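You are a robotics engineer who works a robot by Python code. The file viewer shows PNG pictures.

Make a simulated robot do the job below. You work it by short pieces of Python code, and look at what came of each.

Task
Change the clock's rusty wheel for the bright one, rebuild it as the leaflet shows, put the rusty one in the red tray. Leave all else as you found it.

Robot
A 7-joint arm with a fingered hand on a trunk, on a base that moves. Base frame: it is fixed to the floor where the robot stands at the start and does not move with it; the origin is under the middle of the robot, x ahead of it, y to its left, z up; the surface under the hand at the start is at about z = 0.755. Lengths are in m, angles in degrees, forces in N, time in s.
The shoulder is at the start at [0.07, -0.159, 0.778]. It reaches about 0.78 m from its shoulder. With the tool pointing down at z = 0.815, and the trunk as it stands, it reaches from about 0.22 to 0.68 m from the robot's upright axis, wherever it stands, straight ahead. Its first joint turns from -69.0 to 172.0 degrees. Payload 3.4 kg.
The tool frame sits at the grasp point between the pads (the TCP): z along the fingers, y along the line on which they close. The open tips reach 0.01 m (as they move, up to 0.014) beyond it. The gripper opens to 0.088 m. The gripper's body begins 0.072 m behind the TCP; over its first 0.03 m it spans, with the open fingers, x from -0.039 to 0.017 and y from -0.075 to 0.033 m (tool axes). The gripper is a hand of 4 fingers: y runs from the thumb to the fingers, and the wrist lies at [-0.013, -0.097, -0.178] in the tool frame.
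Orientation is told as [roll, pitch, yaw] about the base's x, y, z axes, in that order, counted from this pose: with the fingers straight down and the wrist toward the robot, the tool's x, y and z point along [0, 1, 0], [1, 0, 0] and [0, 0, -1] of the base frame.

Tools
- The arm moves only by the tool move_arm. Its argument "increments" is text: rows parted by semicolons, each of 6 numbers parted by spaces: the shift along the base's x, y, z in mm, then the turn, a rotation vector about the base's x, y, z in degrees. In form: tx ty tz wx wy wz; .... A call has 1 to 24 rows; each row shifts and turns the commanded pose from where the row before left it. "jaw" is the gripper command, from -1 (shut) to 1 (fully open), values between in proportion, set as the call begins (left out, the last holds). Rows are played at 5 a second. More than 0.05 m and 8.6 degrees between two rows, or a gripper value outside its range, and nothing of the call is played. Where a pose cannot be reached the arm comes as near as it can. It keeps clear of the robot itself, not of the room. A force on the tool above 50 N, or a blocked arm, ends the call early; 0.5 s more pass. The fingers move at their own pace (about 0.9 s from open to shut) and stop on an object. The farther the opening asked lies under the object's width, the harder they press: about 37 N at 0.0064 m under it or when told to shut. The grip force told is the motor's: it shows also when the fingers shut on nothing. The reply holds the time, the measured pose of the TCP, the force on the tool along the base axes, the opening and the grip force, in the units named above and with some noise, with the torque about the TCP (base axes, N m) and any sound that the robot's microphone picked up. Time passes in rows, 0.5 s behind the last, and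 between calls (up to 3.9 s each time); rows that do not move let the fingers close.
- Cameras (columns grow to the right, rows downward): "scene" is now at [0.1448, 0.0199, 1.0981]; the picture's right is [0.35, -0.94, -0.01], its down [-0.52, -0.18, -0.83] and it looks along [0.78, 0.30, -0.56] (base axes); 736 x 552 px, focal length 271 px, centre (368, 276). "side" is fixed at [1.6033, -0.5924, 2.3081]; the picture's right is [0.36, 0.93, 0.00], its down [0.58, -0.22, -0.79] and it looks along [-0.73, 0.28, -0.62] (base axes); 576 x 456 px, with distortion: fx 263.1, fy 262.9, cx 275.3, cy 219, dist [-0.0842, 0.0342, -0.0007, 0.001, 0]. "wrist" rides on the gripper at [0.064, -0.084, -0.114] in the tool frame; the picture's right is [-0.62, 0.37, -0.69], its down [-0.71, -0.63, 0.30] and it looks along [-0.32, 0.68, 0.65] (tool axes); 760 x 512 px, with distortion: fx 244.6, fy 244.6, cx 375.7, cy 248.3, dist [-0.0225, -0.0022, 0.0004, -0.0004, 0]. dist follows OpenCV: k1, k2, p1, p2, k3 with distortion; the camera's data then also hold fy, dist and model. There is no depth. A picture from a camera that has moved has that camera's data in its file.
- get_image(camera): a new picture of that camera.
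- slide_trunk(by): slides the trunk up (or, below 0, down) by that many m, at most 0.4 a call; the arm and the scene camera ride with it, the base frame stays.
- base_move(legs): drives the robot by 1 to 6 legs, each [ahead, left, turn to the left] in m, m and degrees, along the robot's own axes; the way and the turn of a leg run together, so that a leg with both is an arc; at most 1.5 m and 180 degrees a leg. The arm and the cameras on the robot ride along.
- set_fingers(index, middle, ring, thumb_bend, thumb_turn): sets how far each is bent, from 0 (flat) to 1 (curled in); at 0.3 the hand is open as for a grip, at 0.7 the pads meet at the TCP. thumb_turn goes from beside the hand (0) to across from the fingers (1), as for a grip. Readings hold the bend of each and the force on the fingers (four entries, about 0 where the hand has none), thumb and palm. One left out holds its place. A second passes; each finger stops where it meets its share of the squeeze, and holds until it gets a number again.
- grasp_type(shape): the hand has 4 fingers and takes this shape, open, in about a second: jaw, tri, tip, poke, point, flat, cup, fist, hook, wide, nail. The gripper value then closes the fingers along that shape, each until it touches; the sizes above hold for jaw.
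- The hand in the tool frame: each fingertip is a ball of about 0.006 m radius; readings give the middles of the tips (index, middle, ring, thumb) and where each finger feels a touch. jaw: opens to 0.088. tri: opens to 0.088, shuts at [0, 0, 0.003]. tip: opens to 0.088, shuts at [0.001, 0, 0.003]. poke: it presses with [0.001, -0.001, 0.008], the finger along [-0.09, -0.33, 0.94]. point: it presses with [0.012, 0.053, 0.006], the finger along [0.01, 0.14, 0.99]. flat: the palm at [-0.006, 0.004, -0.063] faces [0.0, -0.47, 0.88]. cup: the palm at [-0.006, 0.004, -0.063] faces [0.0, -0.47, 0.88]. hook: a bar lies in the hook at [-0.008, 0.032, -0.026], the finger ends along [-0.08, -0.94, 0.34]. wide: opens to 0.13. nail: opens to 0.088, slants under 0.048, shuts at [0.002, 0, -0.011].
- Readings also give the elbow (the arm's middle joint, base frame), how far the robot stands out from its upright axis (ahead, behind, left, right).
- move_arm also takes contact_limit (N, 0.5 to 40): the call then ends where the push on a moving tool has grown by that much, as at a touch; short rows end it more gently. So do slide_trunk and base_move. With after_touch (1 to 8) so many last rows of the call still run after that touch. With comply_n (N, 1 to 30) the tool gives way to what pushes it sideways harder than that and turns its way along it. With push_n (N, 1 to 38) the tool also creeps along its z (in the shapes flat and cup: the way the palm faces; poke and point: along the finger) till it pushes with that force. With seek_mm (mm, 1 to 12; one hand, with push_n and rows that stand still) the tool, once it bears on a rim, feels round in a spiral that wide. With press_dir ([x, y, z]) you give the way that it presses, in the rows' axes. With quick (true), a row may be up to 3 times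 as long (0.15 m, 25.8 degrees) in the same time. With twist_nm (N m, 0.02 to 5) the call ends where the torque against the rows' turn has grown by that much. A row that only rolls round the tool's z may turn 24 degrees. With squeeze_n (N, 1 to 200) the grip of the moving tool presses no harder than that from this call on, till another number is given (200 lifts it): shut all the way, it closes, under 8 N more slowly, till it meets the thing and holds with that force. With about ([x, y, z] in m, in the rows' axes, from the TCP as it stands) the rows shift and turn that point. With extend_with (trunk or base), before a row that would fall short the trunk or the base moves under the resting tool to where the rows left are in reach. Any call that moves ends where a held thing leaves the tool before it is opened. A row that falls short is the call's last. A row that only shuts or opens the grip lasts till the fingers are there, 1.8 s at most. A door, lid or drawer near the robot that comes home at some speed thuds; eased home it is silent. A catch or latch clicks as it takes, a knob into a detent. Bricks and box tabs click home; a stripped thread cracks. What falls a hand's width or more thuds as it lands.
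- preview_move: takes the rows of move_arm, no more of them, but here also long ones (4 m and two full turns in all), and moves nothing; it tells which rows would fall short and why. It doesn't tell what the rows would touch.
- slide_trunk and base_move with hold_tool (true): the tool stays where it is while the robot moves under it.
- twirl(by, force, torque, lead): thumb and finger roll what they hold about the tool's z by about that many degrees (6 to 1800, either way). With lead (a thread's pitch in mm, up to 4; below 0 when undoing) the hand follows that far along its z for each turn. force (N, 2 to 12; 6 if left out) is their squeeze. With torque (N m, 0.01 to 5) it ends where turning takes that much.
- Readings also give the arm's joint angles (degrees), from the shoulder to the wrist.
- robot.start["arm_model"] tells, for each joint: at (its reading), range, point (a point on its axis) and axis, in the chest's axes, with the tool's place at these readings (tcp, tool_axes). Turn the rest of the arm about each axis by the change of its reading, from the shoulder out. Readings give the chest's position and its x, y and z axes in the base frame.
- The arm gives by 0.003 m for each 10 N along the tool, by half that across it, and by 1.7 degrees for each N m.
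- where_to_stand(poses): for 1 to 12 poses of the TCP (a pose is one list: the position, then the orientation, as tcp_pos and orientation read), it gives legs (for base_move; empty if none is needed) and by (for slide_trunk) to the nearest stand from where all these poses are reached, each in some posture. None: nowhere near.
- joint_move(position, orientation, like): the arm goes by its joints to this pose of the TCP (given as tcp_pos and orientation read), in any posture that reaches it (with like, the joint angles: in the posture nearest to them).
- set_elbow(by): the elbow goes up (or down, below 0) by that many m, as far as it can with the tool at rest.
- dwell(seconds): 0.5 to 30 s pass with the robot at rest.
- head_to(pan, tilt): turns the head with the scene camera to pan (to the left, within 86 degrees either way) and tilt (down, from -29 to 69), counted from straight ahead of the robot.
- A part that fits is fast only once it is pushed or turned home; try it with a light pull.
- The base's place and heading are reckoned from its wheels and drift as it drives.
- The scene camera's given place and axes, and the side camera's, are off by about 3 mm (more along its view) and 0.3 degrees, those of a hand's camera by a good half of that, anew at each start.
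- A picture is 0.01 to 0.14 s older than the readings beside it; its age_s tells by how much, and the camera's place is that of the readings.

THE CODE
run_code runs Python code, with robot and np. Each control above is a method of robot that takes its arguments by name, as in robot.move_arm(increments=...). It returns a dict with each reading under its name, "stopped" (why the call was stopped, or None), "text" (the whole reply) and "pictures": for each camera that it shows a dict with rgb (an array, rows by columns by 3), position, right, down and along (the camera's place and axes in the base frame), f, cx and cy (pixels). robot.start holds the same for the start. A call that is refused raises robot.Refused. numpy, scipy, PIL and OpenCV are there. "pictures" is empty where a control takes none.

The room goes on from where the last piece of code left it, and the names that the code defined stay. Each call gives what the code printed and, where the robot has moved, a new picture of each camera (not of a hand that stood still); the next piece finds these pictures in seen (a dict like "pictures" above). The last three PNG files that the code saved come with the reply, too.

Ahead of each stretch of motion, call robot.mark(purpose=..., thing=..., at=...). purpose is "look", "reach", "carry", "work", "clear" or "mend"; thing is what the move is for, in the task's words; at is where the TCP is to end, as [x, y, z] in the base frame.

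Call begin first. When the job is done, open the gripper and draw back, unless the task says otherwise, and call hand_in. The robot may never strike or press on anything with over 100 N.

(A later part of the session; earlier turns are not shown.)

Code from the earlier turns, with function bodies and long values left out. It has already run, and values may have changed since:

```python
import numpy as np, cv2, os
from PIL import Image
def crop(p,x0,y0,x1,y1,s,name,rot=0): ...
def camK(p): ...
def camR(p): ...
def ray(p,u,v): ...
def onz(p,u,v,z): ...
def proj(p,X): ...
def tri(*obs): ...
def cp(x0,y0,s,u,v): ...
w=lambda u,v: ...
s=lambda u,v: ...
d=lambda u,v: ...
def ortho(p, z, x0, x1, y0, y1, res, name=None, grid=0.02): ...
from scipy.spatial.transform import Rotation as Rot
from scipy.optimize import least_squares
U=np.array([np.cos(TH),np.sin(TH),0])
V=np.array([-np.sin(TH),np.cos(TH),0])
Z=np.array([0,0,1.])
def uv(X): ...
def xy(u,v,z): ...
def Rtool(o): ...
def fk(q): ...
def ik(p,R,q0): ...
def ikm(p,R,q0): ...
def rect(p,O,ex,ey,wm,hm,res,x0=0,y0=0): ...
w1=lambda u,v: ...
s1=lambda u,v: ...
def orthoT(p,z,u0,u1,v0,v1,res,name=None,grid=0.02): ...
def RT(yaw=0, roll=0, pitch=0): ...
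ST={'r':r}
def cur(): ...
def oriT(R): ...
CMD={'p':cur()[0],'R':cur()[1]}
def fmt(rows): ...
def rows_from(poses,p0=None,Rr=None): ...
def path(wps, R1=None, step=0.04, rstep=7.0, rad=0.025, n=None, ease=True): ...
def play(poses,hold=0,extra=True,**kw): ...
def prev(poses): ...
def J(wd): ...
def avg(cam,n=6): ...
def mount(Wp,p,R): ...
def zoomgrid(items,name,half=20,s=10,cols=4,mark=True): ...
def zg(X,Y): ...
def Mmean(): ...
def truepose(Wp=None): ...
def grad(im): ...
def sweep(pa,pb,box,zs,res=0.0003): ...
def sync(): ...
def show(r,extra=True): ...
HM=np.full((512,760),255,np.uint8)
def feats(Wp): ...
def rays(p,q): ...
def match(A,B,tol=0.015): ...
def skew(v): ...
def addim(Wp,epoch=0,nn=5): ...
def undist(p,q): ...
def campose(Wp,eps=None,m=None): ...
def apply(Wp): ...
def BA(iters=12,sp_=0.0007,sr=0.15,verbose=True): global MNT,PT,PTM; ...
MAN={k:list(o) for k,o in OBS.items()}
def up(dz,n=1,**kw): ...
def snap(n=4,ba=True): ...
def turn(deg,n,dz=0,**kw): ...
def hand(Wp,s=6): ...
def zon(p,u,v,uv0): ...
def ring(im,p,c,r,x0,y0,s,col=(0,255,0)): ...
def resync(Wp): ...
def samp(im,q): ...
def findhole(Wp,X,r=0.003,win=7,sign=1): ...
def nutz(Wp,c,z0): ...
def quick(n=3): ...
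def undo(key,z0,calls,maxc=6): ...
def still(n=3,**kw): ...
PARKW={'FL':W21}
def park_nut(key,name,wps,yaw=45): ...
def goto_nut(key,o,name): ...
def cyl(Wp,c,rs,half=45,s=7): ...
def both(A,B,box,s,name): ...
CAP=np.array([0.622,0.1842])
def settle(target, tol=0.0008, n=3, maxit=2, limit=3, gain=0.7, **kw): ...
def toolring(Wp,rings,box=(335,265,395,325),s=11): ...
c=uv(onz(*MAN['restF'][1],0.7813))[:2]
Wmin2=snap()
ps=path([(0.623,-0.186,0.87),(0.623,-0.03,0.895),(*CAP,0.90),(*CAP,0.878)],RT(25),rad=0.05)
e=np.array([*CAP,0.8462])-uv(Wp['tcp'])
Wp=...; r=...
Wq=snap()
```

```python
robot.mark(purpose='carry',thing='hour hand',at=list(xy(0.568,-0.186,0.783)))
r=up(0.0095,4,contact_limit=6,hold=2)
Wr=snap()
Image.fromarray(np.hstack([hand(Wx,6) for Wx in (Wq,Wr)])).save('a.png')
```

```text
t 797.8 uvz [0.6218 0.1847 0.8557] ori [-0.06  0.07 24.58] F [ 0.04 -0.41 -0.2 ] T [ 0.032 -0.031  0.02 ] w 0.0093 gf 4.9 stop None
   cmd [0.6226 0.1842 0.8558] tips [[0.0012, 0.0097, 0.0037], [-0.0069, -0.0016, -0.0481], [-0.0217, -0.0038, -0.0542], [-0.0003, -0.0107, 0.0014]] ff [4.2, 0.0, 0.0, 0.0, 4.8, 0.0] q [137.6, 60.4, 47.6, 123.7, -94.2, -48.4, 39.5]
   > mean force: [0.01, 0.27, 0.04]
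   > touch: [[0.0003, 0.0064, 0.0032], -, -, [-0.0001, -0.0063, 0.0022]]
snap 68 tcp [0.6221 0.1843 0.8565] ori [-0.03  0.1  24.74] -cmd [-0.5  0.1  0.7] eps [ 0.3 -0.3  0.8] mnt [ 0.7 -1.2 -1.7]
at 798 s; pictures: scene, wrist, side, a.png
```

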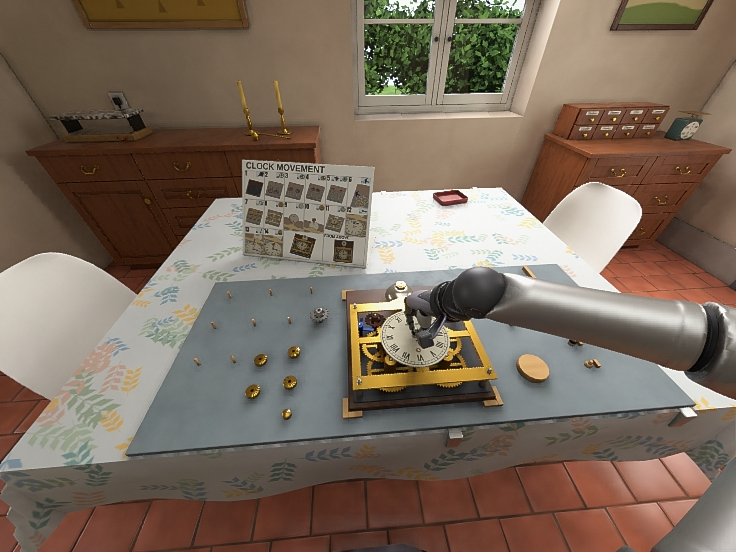

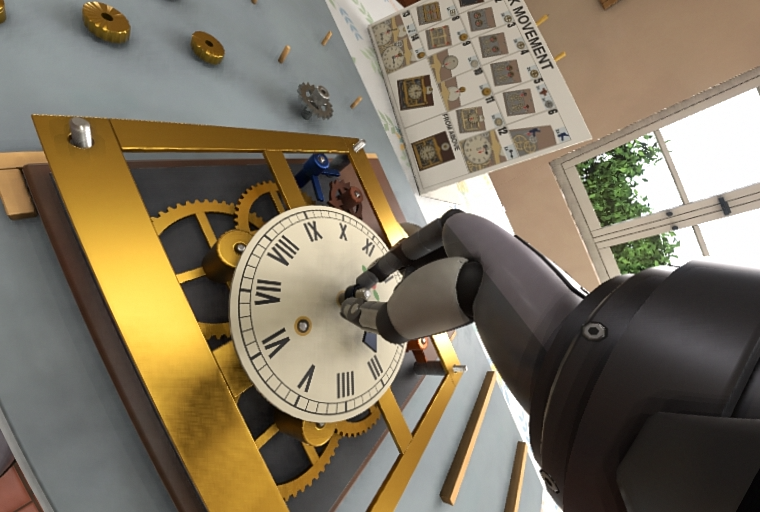

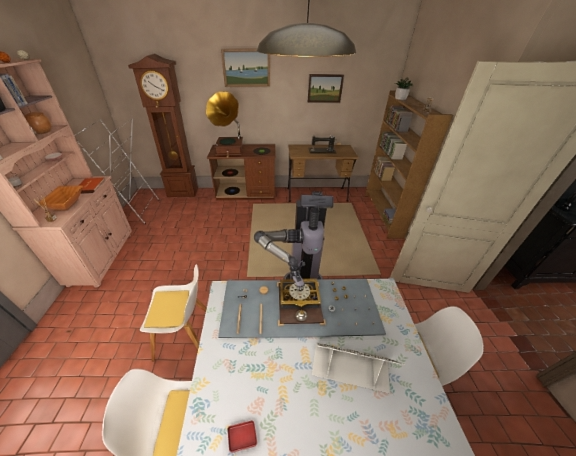

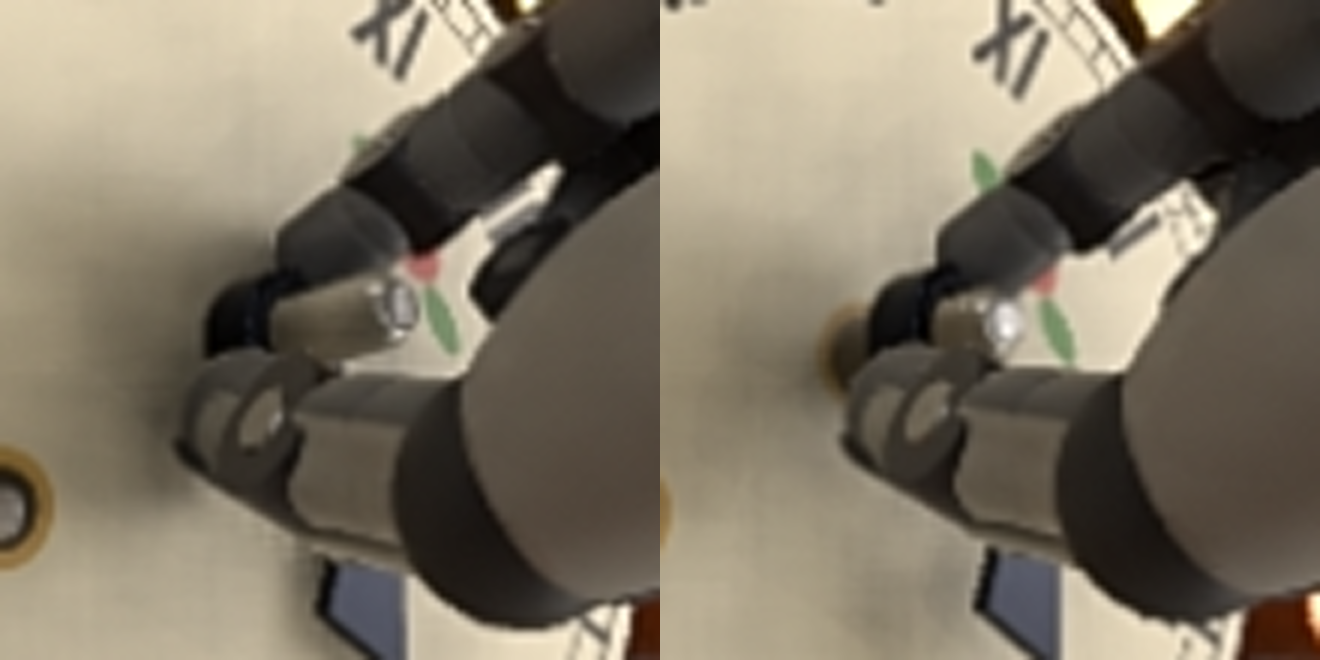

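```python
r=up(0.021,5,contact_limit=3,extra=True)
Whr=snap()
assert r['grip_width']>0.004 and r['finger forces'][0]>2
c=uv(onz(*MAN['restN'][1],0.7813))[:2];print(c)
ps=path([(*CAP,0.882),(0.59,-0.03,0.878),(c[0],c[1],0.85),(c[0],c[1],0.808)],RT(25),rad=0.04,step=0.035);prev(ps)
play(ps,extra=True);print(uv(ST['r']['elbow']))
Wb=snap()
Image.fromarray(np.hstack([hand(Wx,6) for Wx in (Whr,Wb)])).save('b.png')
zoomgrid([(Wb,*proj(Wb,xy(c[0],c[1],0.7813))[0])],'a.png',half=30,s=10,cols=1)
```

```text
t 799.5 uvz [0.6218 0.184  0.8784] ori [-0.04  0.01 24.63] F [ 0.43 -0.59  0.5 ] T [ 0.016 -0.015  0.   ] w 0.0093 gf 5.3 stop None
   cmd [0.6226 0.1842 0.8768] tips [[0.0012, 0.0097, 0.0037], [-0.0069, -0.0016, -0.0481], [-0.0217, -0.0038, -0.0542], [-0.0003, -0.0107, 0.0014]] ff [4.6, 0.0, 0.0, 0.0, 4.5, 0.0] q [140.1, 60.3, 48.9, 122.7, -90.1, -50.7, 37.2]
   > touch: [[0.0, 0.007, 0.0029], -, -, [0.0004, -0.0068, 0.0022]]
snap 69 tcp [0.6219 0.1841 0.8783] ori [-0.03  0.09 24.74] -cmd [-0.7 -0.1  1.5] eps [ 0.1  0.1 -0.1] mnt [ 0.7 -1.2 -1.7]
[ 0.5684 -0.1867]
every row is in reach
fingertips at the last pose, as now bent (base frame): [[0.481, -0.366, 0.806], [0.469, -0.375, 0.857], [0.469, -0.389, 0.863], [0.46, -0.369, 0.807]]
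t 803.3 uvz [ 0.566  -0.1865  0.8077] ori [ 0.11 -0.04 25.17] F [-0.7   1.34 -0.6 ] T [ 0.015  0.016 -0.02 ] w 0.0091 gf 5.3 stop None
   cmd [ 0.5684 -0.1867  0.808 ] tips [[-0.0003, 0.0101, 0.0026], [-0.0069, -0.0016, -0.0481], [-0.0217, -0.0038, -0.0542], [-0.0003, -0.0107, 0.0014]] ff [4.7, 0.0, 0.0, 0.0, 4.7, 0.1] q [149.1, 104.3, 47.2, 83.2, -79.7, -75.8, -42.4]
   > touch: [[0.0003, 0.0067, 0.0023], -, -, [0.0, -0.006, 0.0021]]
[ 0.219  -0.1269  0.9268]
snap 70 tcp [ 0.566  -0.1864  0.8071] ori [ 0.04  0.03 25.14] -cmd [-2.4  0.3 -0.9] eps [ 0.1  0.1 -0.6] mnt [ 0.7 -1.2 -1.7]
at 803 s; pictures: scene, wrist, side, b.png, a.png
```

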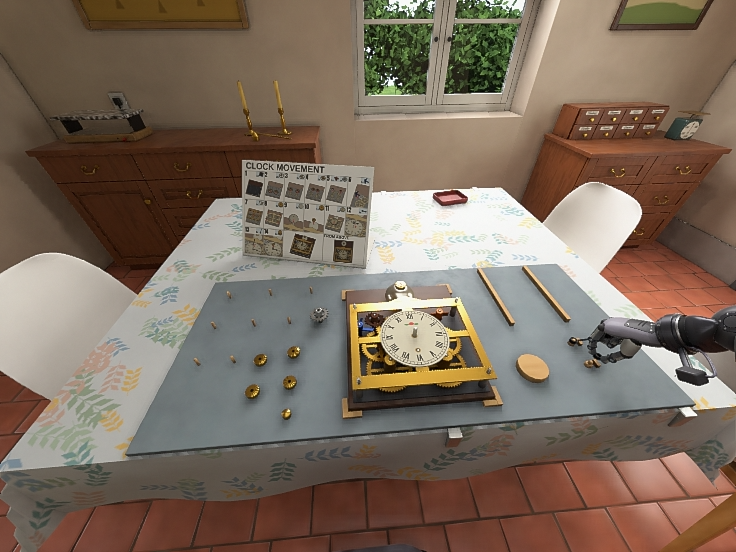

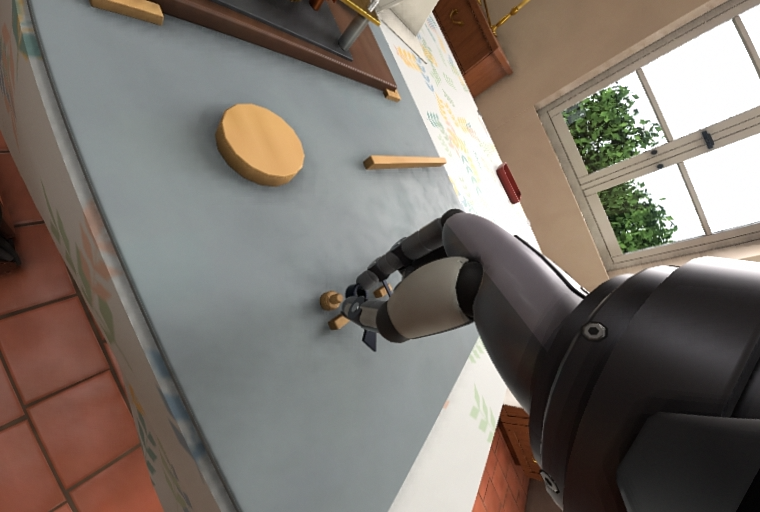

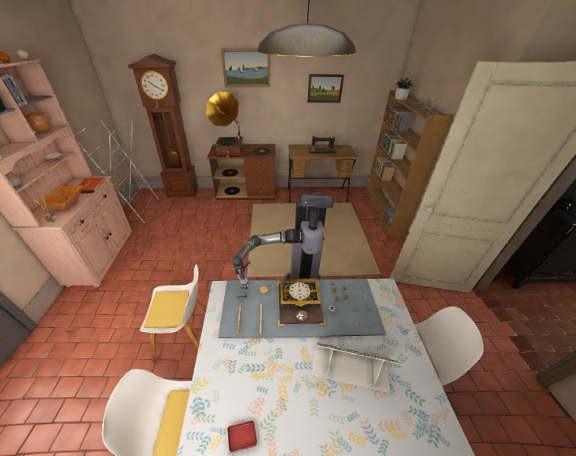

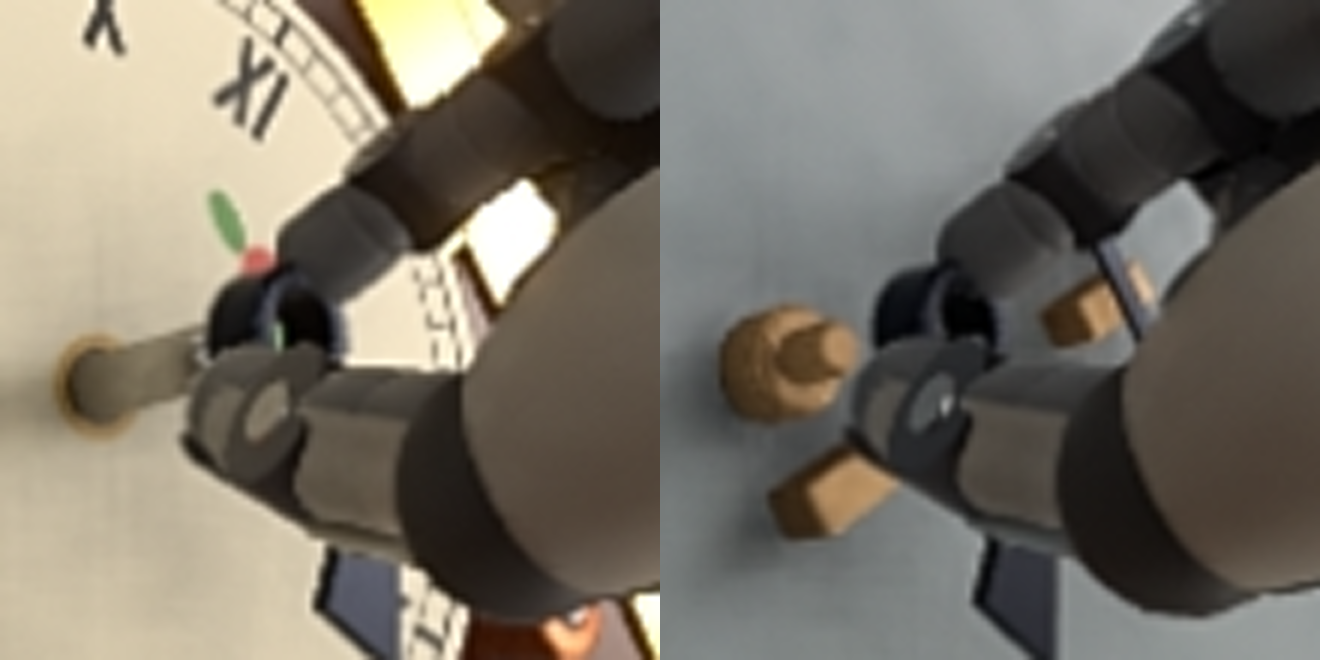

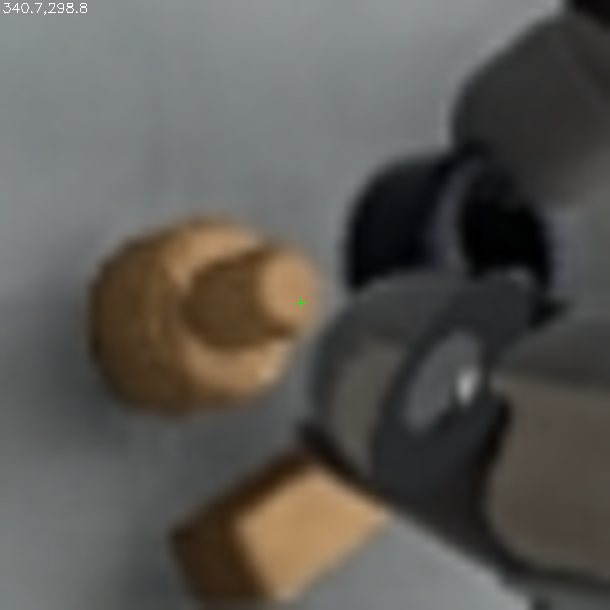

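```python
MAN['restN'].append(zg(289,291));BA(iters=6,verbose=False);print(uv(PTM['restN']),tri(*MAN['restN'])[1])
c=uv(onz(*MAN['restN'][2],PTM['restN'][2]))[:2];print(c)
Wp=settle((c[0],c[1],0.7955),n=4,tol=0.0008,limit=1.5,gain=0.9)
r=play(path([tuple(uv(CMD['p'])+[0,0,-0.0125])],n=6,ease=False),contact_limit=1.2)
Wq=snap()
Image.fromarray(np.hstack([hand(Wx,6) for Wx in (Wp,Wq)])).save('a.png')
```

```text
[ 0.5682 -0.1866  0.7811] [7.211914132845514e-05, 1.061091414116491e-05, 6.444103745613512e-05]
[ 0.5682 -0.1866]
t 804.5 uvz [ 0.5693 -0.1871  0.7971] ori [ 0.02 -0.01 25.11] F [-1.19 -0.53  0.  ] T [-0.01   0.028  0.02 ] w 0.0091 gf 5.7 stop None
   > touch: [[0.0001, 0.0072, 0.0027], -, -, [-0.0004, -0.0057, 0.0021]]
snap 71 tcp [ 0.5687 -0.1877  0.798 ] ori [-0.05 -0.11 25.2 ] -cmd [-1.5 -1.7  1.8] eps [-0.6 -0.6  0.9] mnt [ 0.7 -1.3 -1.8]
t 805.4 uvz [ 0.5673 -0.1858  0.7954] ori [ 0.09 -0.07 25.25] F [-0.03 -0.22 -0.6 ] T [ 0.013 -0.006 -0.01 ] w 0.0091 gf 4.7 stop None
   > touch: [[-0.0001, 0.0064, 0.0036], -, -, [-0.0002, -0.0063, 0.0019]]
snap 72 tcp [ 0.5682 -0.1864  0.7963] ori [-0.02 -0.2  25.13] -cmd [-1.6 -1.3  2.2] eps [ 0.9 -0.6  1. ] mnt [ 0.7 -1.4 -1.9]
t 807.5 uvz [ 0.5687 -0.1848  0.7853] ori [ 0.08 -0.04 25.23] F [-0.45  0.37  0.4 ] T [ 0.006  0.013 -0.02 ] w 0.0094 gf 4.8 stop stopped in row 6: the force on the tool changed by as much as was asked; the commanded pose now lies on the row's line, as far along as the tool got
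   cmd [ 0.5697 -0.1851  0.7817] tips [[0.0008, 0.0104, 0.0034], [-0.0069, -0.0016, -0.0481], [-0.0217, -0.0038, -0.0542], [-0.0003, -0.0107, 0.0014]] ff [4.7, 0.0, 0.0, 0.0, 5.1, 0.0] q [148.0, 104.7, 44.1, 83.1, -78.9, -71.8, -43.8]
   > touch: [[-0.0001, 0.0074, 0.002], -, -, [-0.0003, -0.0067, 0.0021]]
   > stopped in row 6: the force on the tool changed by as much as was asked; the commanded pose now lies on the row's line, as far along as the tool got
snap 73 tcp [ 0.5685 -0.1858  0.787 ] ori [ 0.03 -0.24 25.18] -cmd [-0.2 -1.   1.7] eps [-0.2 -1.   1.7] mnt [ 0.7 -1.4 -1.9]
at 808 s; pictures: scene, wrist, side, a.png
```

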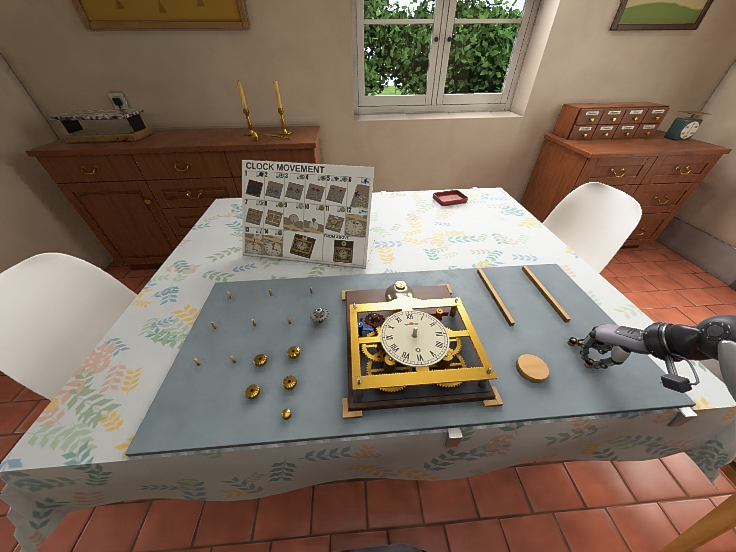

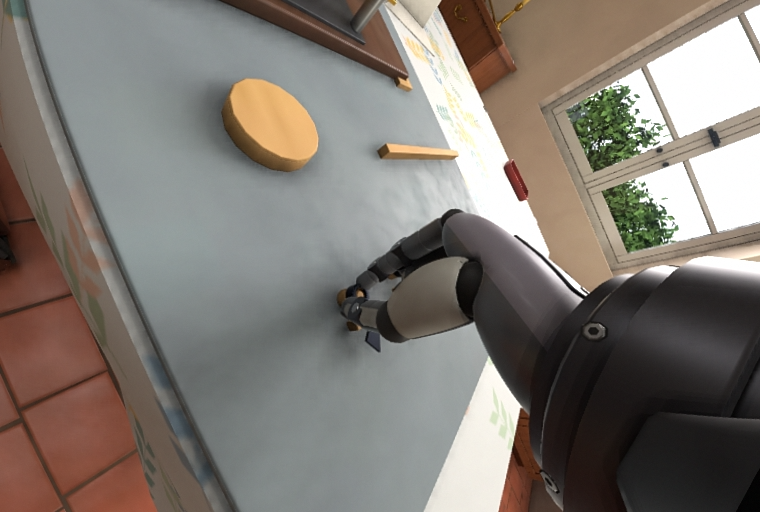

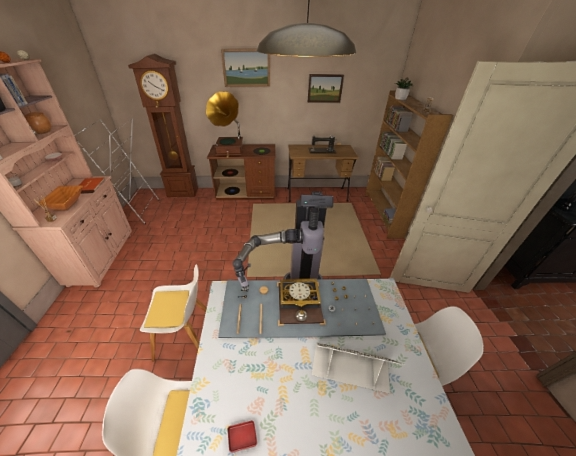

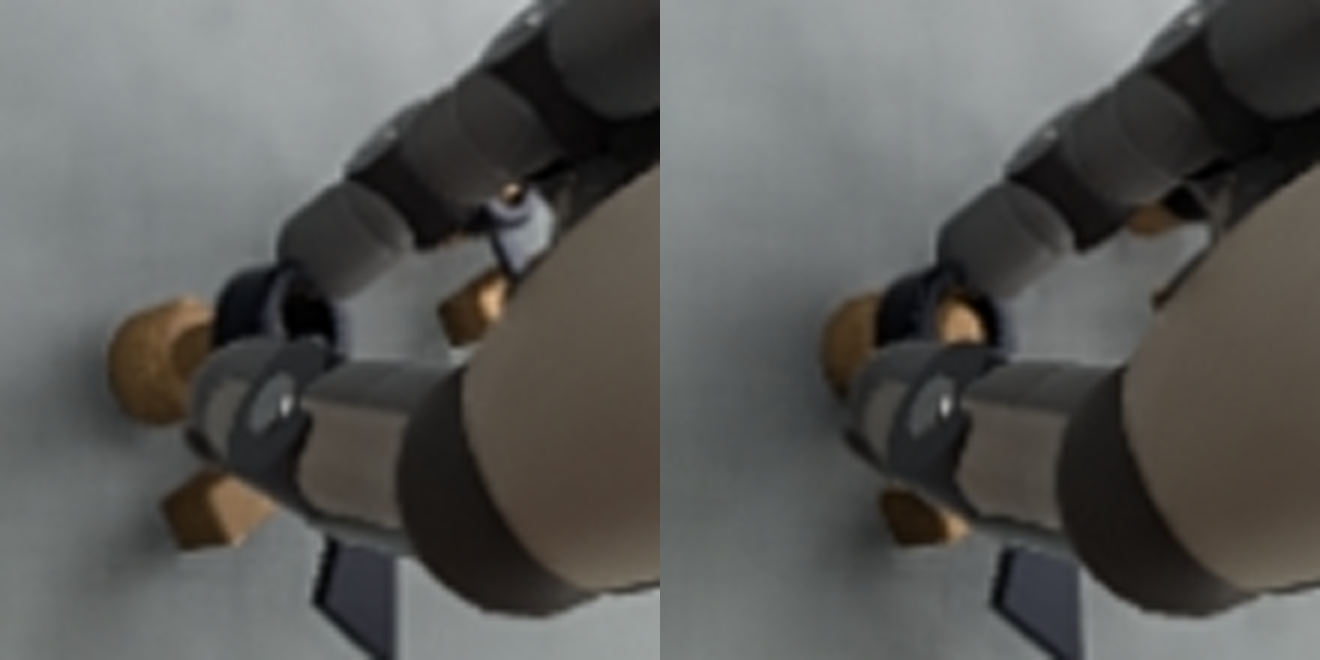

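```python
PARKW['hour']=Wq
robot.mark(purpose='clear',thing='hour hand',at=list(xy(0.568,-0.186,0.81)))
still(2,jaw=J(0.028),extra=False)
Whr2=snap()
robot.mark(purpose='reach',thing='dial',at=list(xy(*CAP,0.83)))
ps=path([(0.568,-0.186,0.87),(0.59,-0.03,0.895),(*CAP,0.885)],RT(65),rad=0.05);prev(ps)
play(ps,extra=False)
r=show(robot.grasp_type(shape='wide'));print(r['bend'])
Ww=snap();Sw=avg('scene',4)
crop(Sw,340,250,520,400,7,'a.png');Image.fromarray(hand(Whr2)).save('b.png')
```

```text
t 809.1 uvz [ 0.5689 -0.1847  0.7854] ori [ 0.07 -0.04 25.23] F [ 0.26 -0.12  0.1 ] T [-0.034 -0.023  0.   ] w 0.0274 gf 0.0 stop None
   > mean force: [-0.18, -0.02, -0.1]
snap 74 tcp [ 0.5688 -0.1855  0.7867] ori [ 0.01 -0.23 25.19] -cmd [ 0.1 -0.8  1.4] eps [-0.1 -0.8  1.3] mnt [ 0.7 -1.4 -1.9]
every row is in reach
fingertips at the last pose, as now bent (base frame): [[0.662, -0.024, 0.881], [0.65, -0.045, 0.924], [0.658, -0.057, 0.931], [0.634, -0.053, 0.882]]
t 812.8 uvz [0.6239 0.185  0.8849] ori [ 0.18 -0.21 65.01] F [-0.18 -0.38  0.3 ] T [-0.02   0.025  0.02 ] w 0.0274 gf 0.0 stop None
t 813.7 uvz [0.6234 0.1851 0.8851] ori [ 0.15 -0.23 65.01] F [ 0.   0.  -0.1] T [-0.022  0.003  0.01 ] w 0.1281 gf 0.1 stop None
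   cmd [0.622  0.1842 0.885 ] tips [[0.0038, 0.0685, -0.0112], [-0.0096, 0.068, -0.0097], [-0.0243, 0.0671, -0.0112], [0.0008, -0.0706, -0.0111]] ff [0.1, 0.1, 0.1, 0.1, 0.1, 0.0] q [136.1, 58.4, 49.1, 107.6, -49.6, -51.1, -32.3]
[0.15, 0.17, 0.16, 0.0, 1.0]
snap 75 tcp [0.624  0.1846 0.8849] ori [ 0.09 -0.15 64.96] -cmd [ 2.   0.4 -0.1] eps [ 0.6 -0.5 -0.2] mnt [ 0.7 -1.5 -1.9]
at 814 s; pictures: scene, wrist, side, a.png, b.png
```

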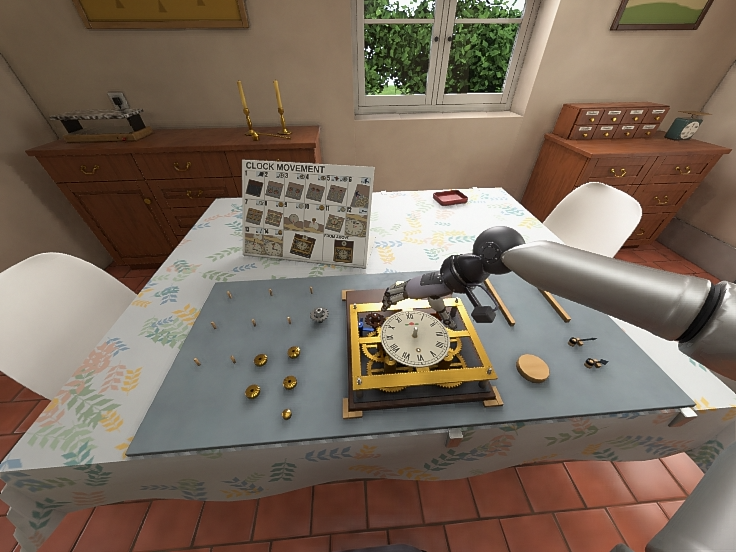

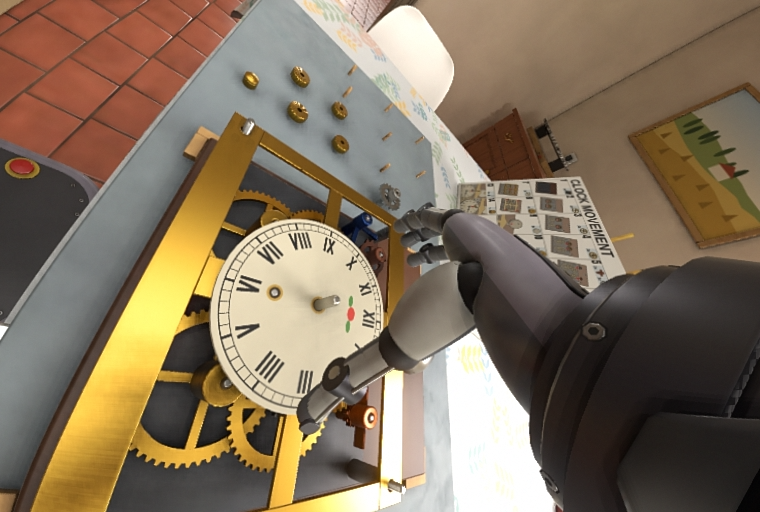

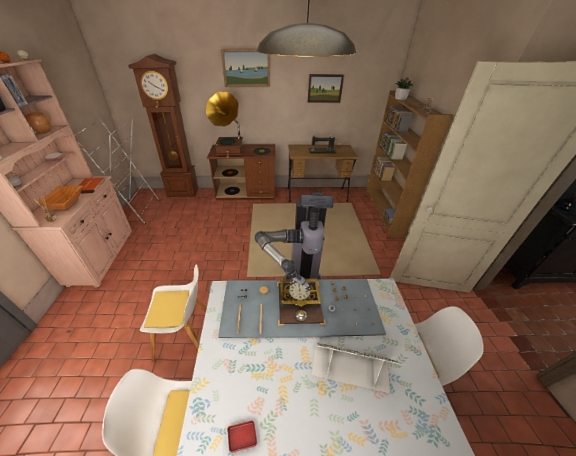

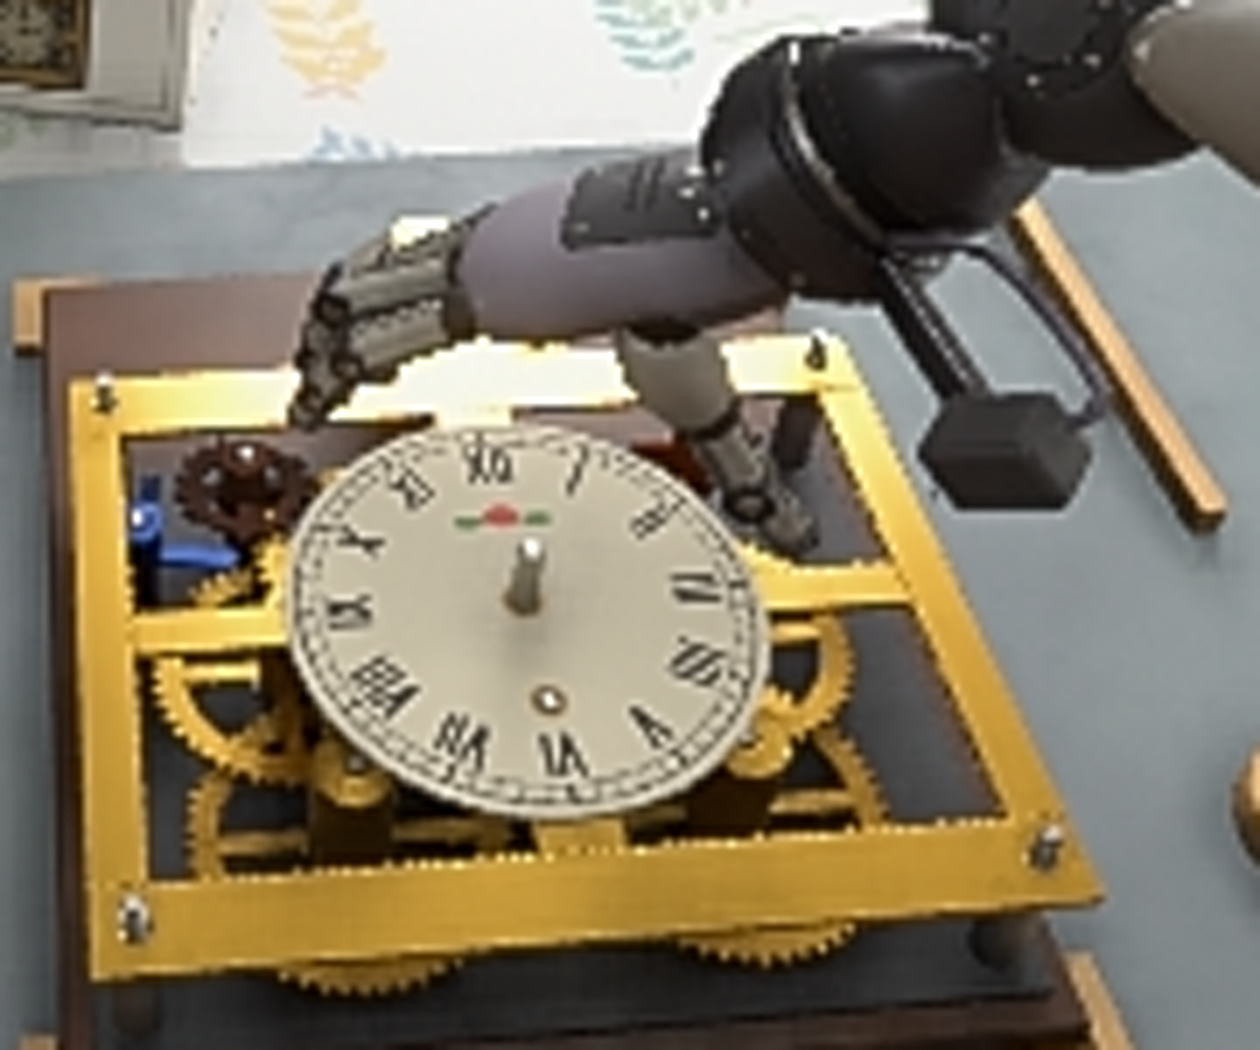

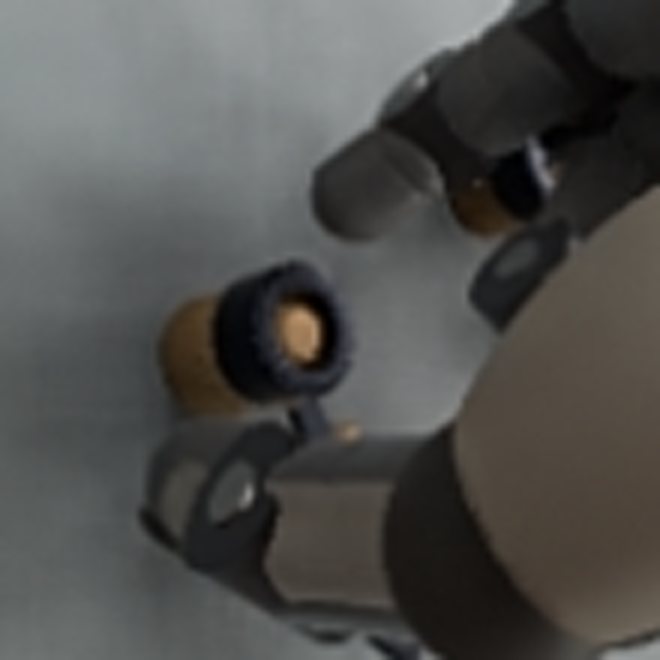

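```python
robot.mark(purpose='reach',thing='clock frame with dial',at=list(xy(*CAP,0.853)))
show(robot.grasp_type(shape='tip'),False)
ps=path([(*CAP,0.876)],RT(0));prev(ps)
play(ps,jaw=J(0.026));print(uv(ST['r']['elbow']))
Wa=snap()
Wp=settle((*CAP,0.8528),n=5,tol=0.0007,limit=3,gain=0.8)
Wf0=Wp
Image.fromarray(np.hstack([cyl(Wx,CAP,[(0.004,0.8373),(0.004,0.859),(0.0025,0.861)],half=35,s=10) for Wx in (Wa,Wp)])).save('a.png')
```

```text
t 814.6 uvz [0.6235 0.185  0.8851] ori [ 0.15 -0.23 64.99] F [ 1.27 -0.29 -0.1 ] T [-0.02   0.025  0.   ] w 0.0881 gf 0.0 stop None
every row is in reach
fingertips at the last pose, as now bent (base frame): [[0.695, -0.055, 0.873], [0.643, -0.045, 0.913], [0.635, -0.055, 0.919], [0.6, -0.021, 0.874]]
t 817.8 uvz [0.6227 0.1835 0.8751] ori [-0.27 -0.34 -0.09] F [0.87 0.53 0.  ] T [0.006 0.013 0.   ] w 0.0237 gf 0.1 stop None
   cmd [0.622  0.1842 0.876 ] tips [[0.0014, 0.0192, 0.0039], [-0.0067, -0.0028, -0.0397], [-0.0207, -0.0062, -0.047], [-0.0001, -0.0201, 0.0033]] ff [0.1, 0.0, 0.1, 0.0, 0.1, 0.0] q [158.3, 37.8, 26.9, 126.1, -93.4, -42.7, 76.3]
[ 0.3338 -0.0082  1.182 ]
snap 76 tcp [0.6224 0.1834 0.8753] ori [-0.3  -0.23  0.02] -cmd [ 0.4 -0.8 -0.7] eps [-0.2 -0.1  0.2] mnt [ 0.7 -1.5 -1.9]
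t 819.3 uvz [0.6213 0.1845 0.8537] ori [-0.42 -0.25 -0.04] F [-0.46 -0.8   0.7 ] T [ 0.007 -0.019  0.01 ] w 0.0237 gf 0.0 stop None
snap 77 tcp [0.6222 0.1841 0.8535] ori [-0.49 -0.21 -0.05] -cmd [ 0.5 -0.8  0.1] eps [ 0.9 -0.4 -0.2] mnt [ 0.7 -1.5 -1.9]
at 819 s; pictures: scene, wrist, side, a.png
```

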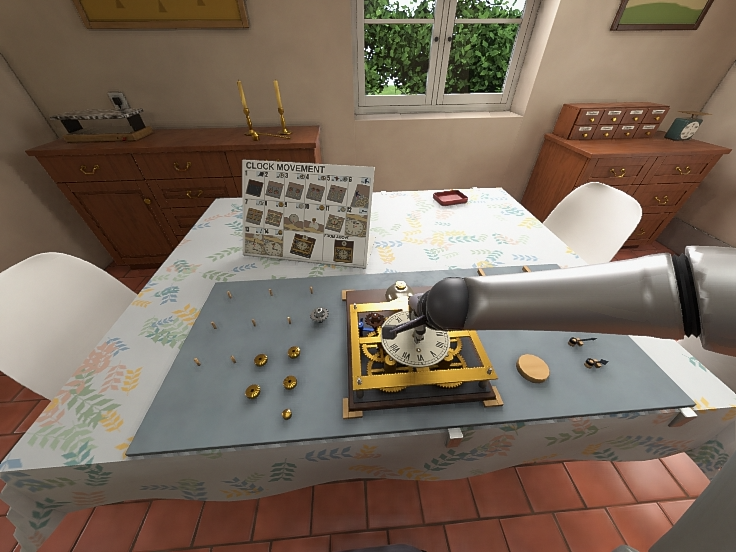

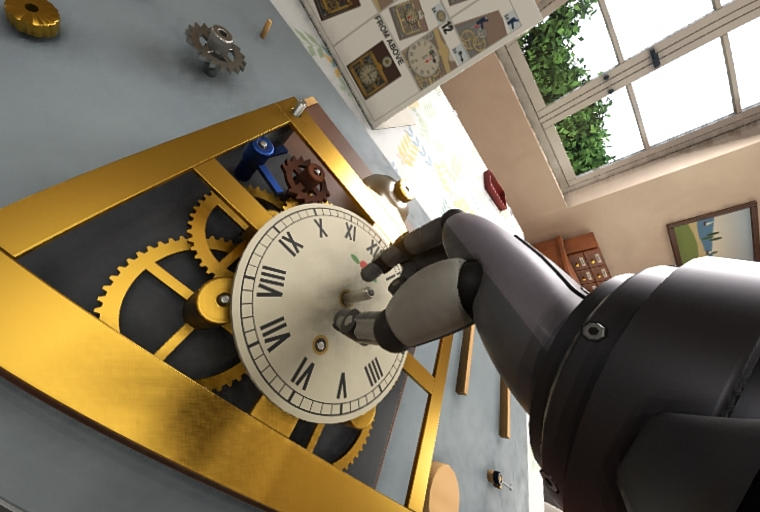

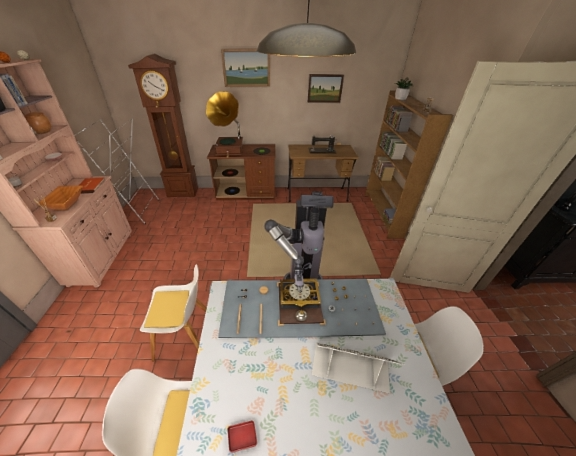

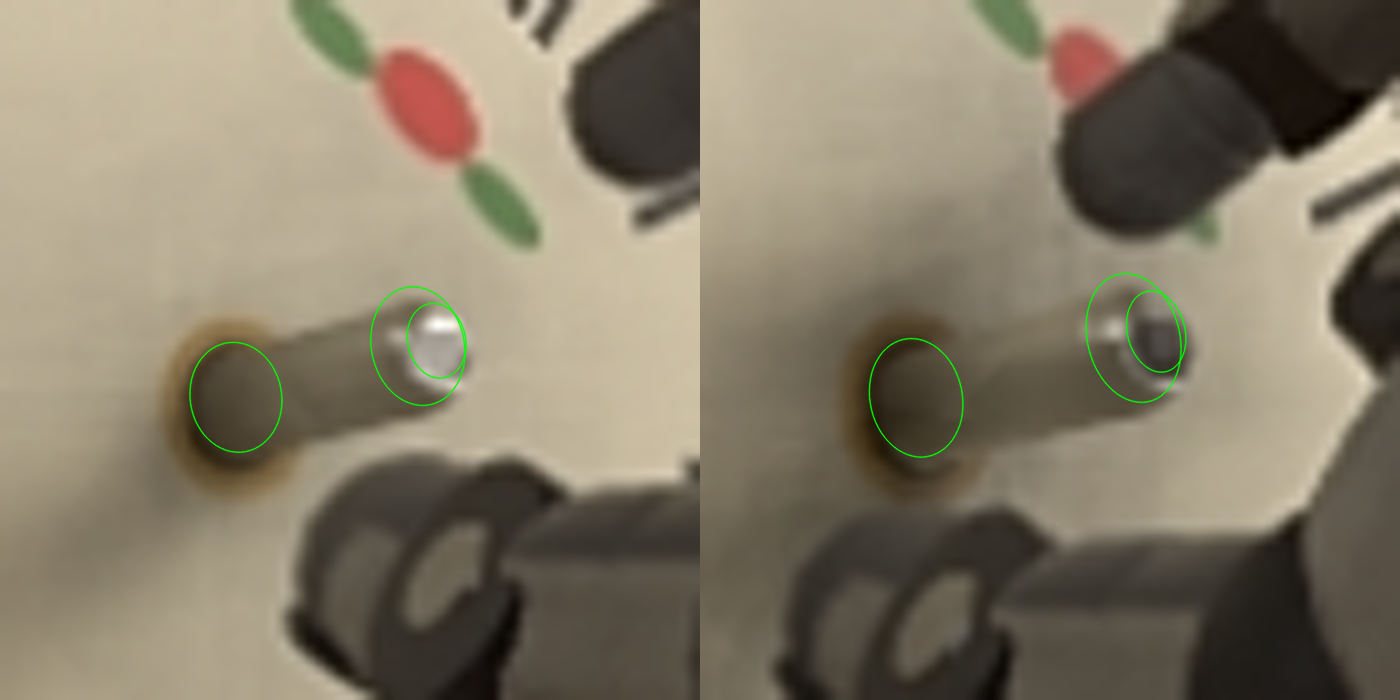

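```python
DC=xy(0.6214,0.1838,0.8373)
RTAB=np.array([U,V,Z]).T
def hp(Wp,s1=0.8,s2=6):
    k=('hp',s1)
    if k not in Wp:
        g=np.log(Wp['rgb'].astype(np.float32).mean(2)+10);Wp[k]=cv2.GaussianBlur(g,(0,0),s1)-cv2.GaussianBlur(g,(0,0),s2)
    return Wp[k]
def dialref(Wp):
    a=np.arange(-0.066,0.066,0.0006);A,B=np.meshgrid(a,a);r_=np.hypot(A,B);m=(r_<0.0665)&(r_>0.028)
    P=np.c_[A[m],B[m],0*A[m]];q=proj(Wp,DC+P@RTAB.T)
    hm=cv2.erode(HM,np.ones((15,15),np.uint8));ok=samp(hm.astype(np.float32),q[None])[0]>250
    g=hp(Wp);gm=cv2.dilate(np.abs(g),np.ones((5,5)));ok&=samp(gm,q[None])[0]>0.12
    return P[ok],q[ok]
DP,DQ=dialref(Wf0);print(len(DP))
def dialpose(Wp,x0=None,verbose=True):
    # x: shift (u,v,z) from the seat, rotation vector about table axes (deg)
    if x0 is None:
        x0=np.r_[uv(Wp['tcp']-Wf0['tcp']),0,0,oriT(Wp['Rt'])[2]]
    def pts(x): return DC+(x[:3]+DP@Rot.from_rotvec(np.radians(x[3:])).as_matrix().T)@RTAB.T
    best=None
    for dy in ((0,-3,3,-6,6,-10,10) if x0 is not None else (0,)):
        x=np.array(x0,float);x[5]+=dy
        for s1 in (2.5,1.5,0.8):
            ref=samp(hp(Wf0,s1),DQ[None])[0];g=hp(Wp,s1)
            def f(x):
                v_=samp(g,proj(Wp,pts(x))[None])[0];return v_/v_.std()-ref/ref.std()
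            def jac(x):
                h=np.array([2e-4]*3+[0.15]*3);return np.array([(f(x+h*e)-f(x-h*e))/(2*h@e) for e in np.eye(6)]).T
            res=least_squares(f,x,jac,x_scale=[1e-3]*3+[1]*3,loss='soft_l1',f_scale=0.5,max_nfev=25);x=res.x
        c=np.sqrt(np.mean(res.fun**2))
        if best is None or c<best[0]: best=(c,x)
        if c<0.45: break
    c,x=best
    Rd=RTAB@Rot.from_rotvec(np.radians(x[3:])).as_matrix();pd=DC+RTAB@x[:3]
    if verbose: print('dial shift mm',np.round(x[:3]*1000,2),'rot',np.round(x[3:],2),'res',round(c,2),'| in tool mm',np.round(Wp['Rt'].T@(pd-Wp['tcp'])*1000,2))
    Wp['dial']=x
    return x
dialpose(Wa,np.zeros(6));
play([(CMD['p']+xy(-0.0003,-0.0007,0),CMD['R'])],extra=False)
still(4,jaw=-1,squeeze_n=18)
Wf1=snap();dialpose(Wf1)
robot.mark(purpose='carry',thing='clock frame with dial',at=list(xy(0.785,-0.148,0.80)))
r=up(0.0075,5,hold=5,contact_limit=14)
Wf2=snap();dialpose(Wf2)
both(Wf1,Wf2,(310,240,420,350),6,'b.png')
```

```text
9311
dial shift mm [ 0.09 -0.06 -0.22] rot [0.08 0.01 0.  ] res 0.14 | in tool mm [ 0.39 -1.05 38.3 ]
t 819.9 uvz [0.6213 0.1842 0.8526] ori [-0.31 -0.22 -0.03] F [-0.8   0.46 -0.4 ] T [-0.013  0.006  0.   ] w 0.0237 gf 0.0 stop None
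t 822.4 uvz [0.6225 0.1823 0.8522] ori [-0.28 -0.29 -0.08] F [ 1.71 -4.17 -0.2 ] T [-0.031 -0.032 -0.03 ] w 0.0008 gf 17.5 stop None
   cmd [0.6213 0.1842 0.8533] tips [[0.0005, 0.0059, 0.0041], [-0.0071, -0.002, -0.049], [-0.0208, -0.0043, -0.054], [0.0001, -0.0088, 0.0026]] ff [17.9, 0.0, 0.1, 0.0, 16.5, 0.1] q [155.6, 36.8, 25.3, 127.4, -99.8, -40.7, 82.2]
   > mean force: [0.7, -1.23, 0.03]
   > touch: [[0.0019, 0.0029, 0.0035], -, -, [0.0004, -0.0049, 0.0017]]
snap 78 tcp [0.6219 0.1819 0.8519] ori [-0.48 -0.23 -0.11] -cmd [ 0.5 -2.3 -1.4] eps [-0.6 -0.5 -0.2] mnt [ 0.7 -1.4 -1.8]
dial shift mm [ 0.08  0.07 -0.06] rot [ 0.02 -0.01  0.01] res 0.1 | in tool mm [ 2.12 -0.46 14.69]
t 824.5 uvz [0.6226 0.1829 0.8553] ori [-0.4  -0.01 -0.13] F [  0.    -4.14 -10.1 ] T [-0.038 -0.014 -0.02 ] w 0.0002 gf 17.9 stop None
   cmd [0.6213 0.1842 0.8608] tips [[0.0005, 0.0059, 0.0041], [-0.0071, -0.002, -0.049], [-0.0208, -0.0034, -0.0549], [0.0001, -0.0088, 0.0026]] ff [15.3, 0.0, 0.0, 0.0, 14.6, 0.1] q [156.2, 36.7, 25.5, 127.2, -98.2, -41.0, 81.0]
   > mean force: [-0.74, -3.66, -10.51]
   > touch: [[0.0019, 0.0025, 0.0043], -, -, [0.0014, -0.0045, 0.0027]]
snap 79 tcp [0.6222 0.182  0.8553] ori [-0.49  0.02 -0.15] -cmd [ 0.8 -2.2 -5.5] eps [-0.4 -0.9 -0. ] mnt [ 0.7 -1.6 -1.8]
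dial shift mm [-0.29  1.05  0.58] rot [0.04 0.34 0.05] res 0.09 | in tool mm [ 2.98 -1.07 17.4 ]
at 825 s; pictures: scene, wrist, side, b.png
```

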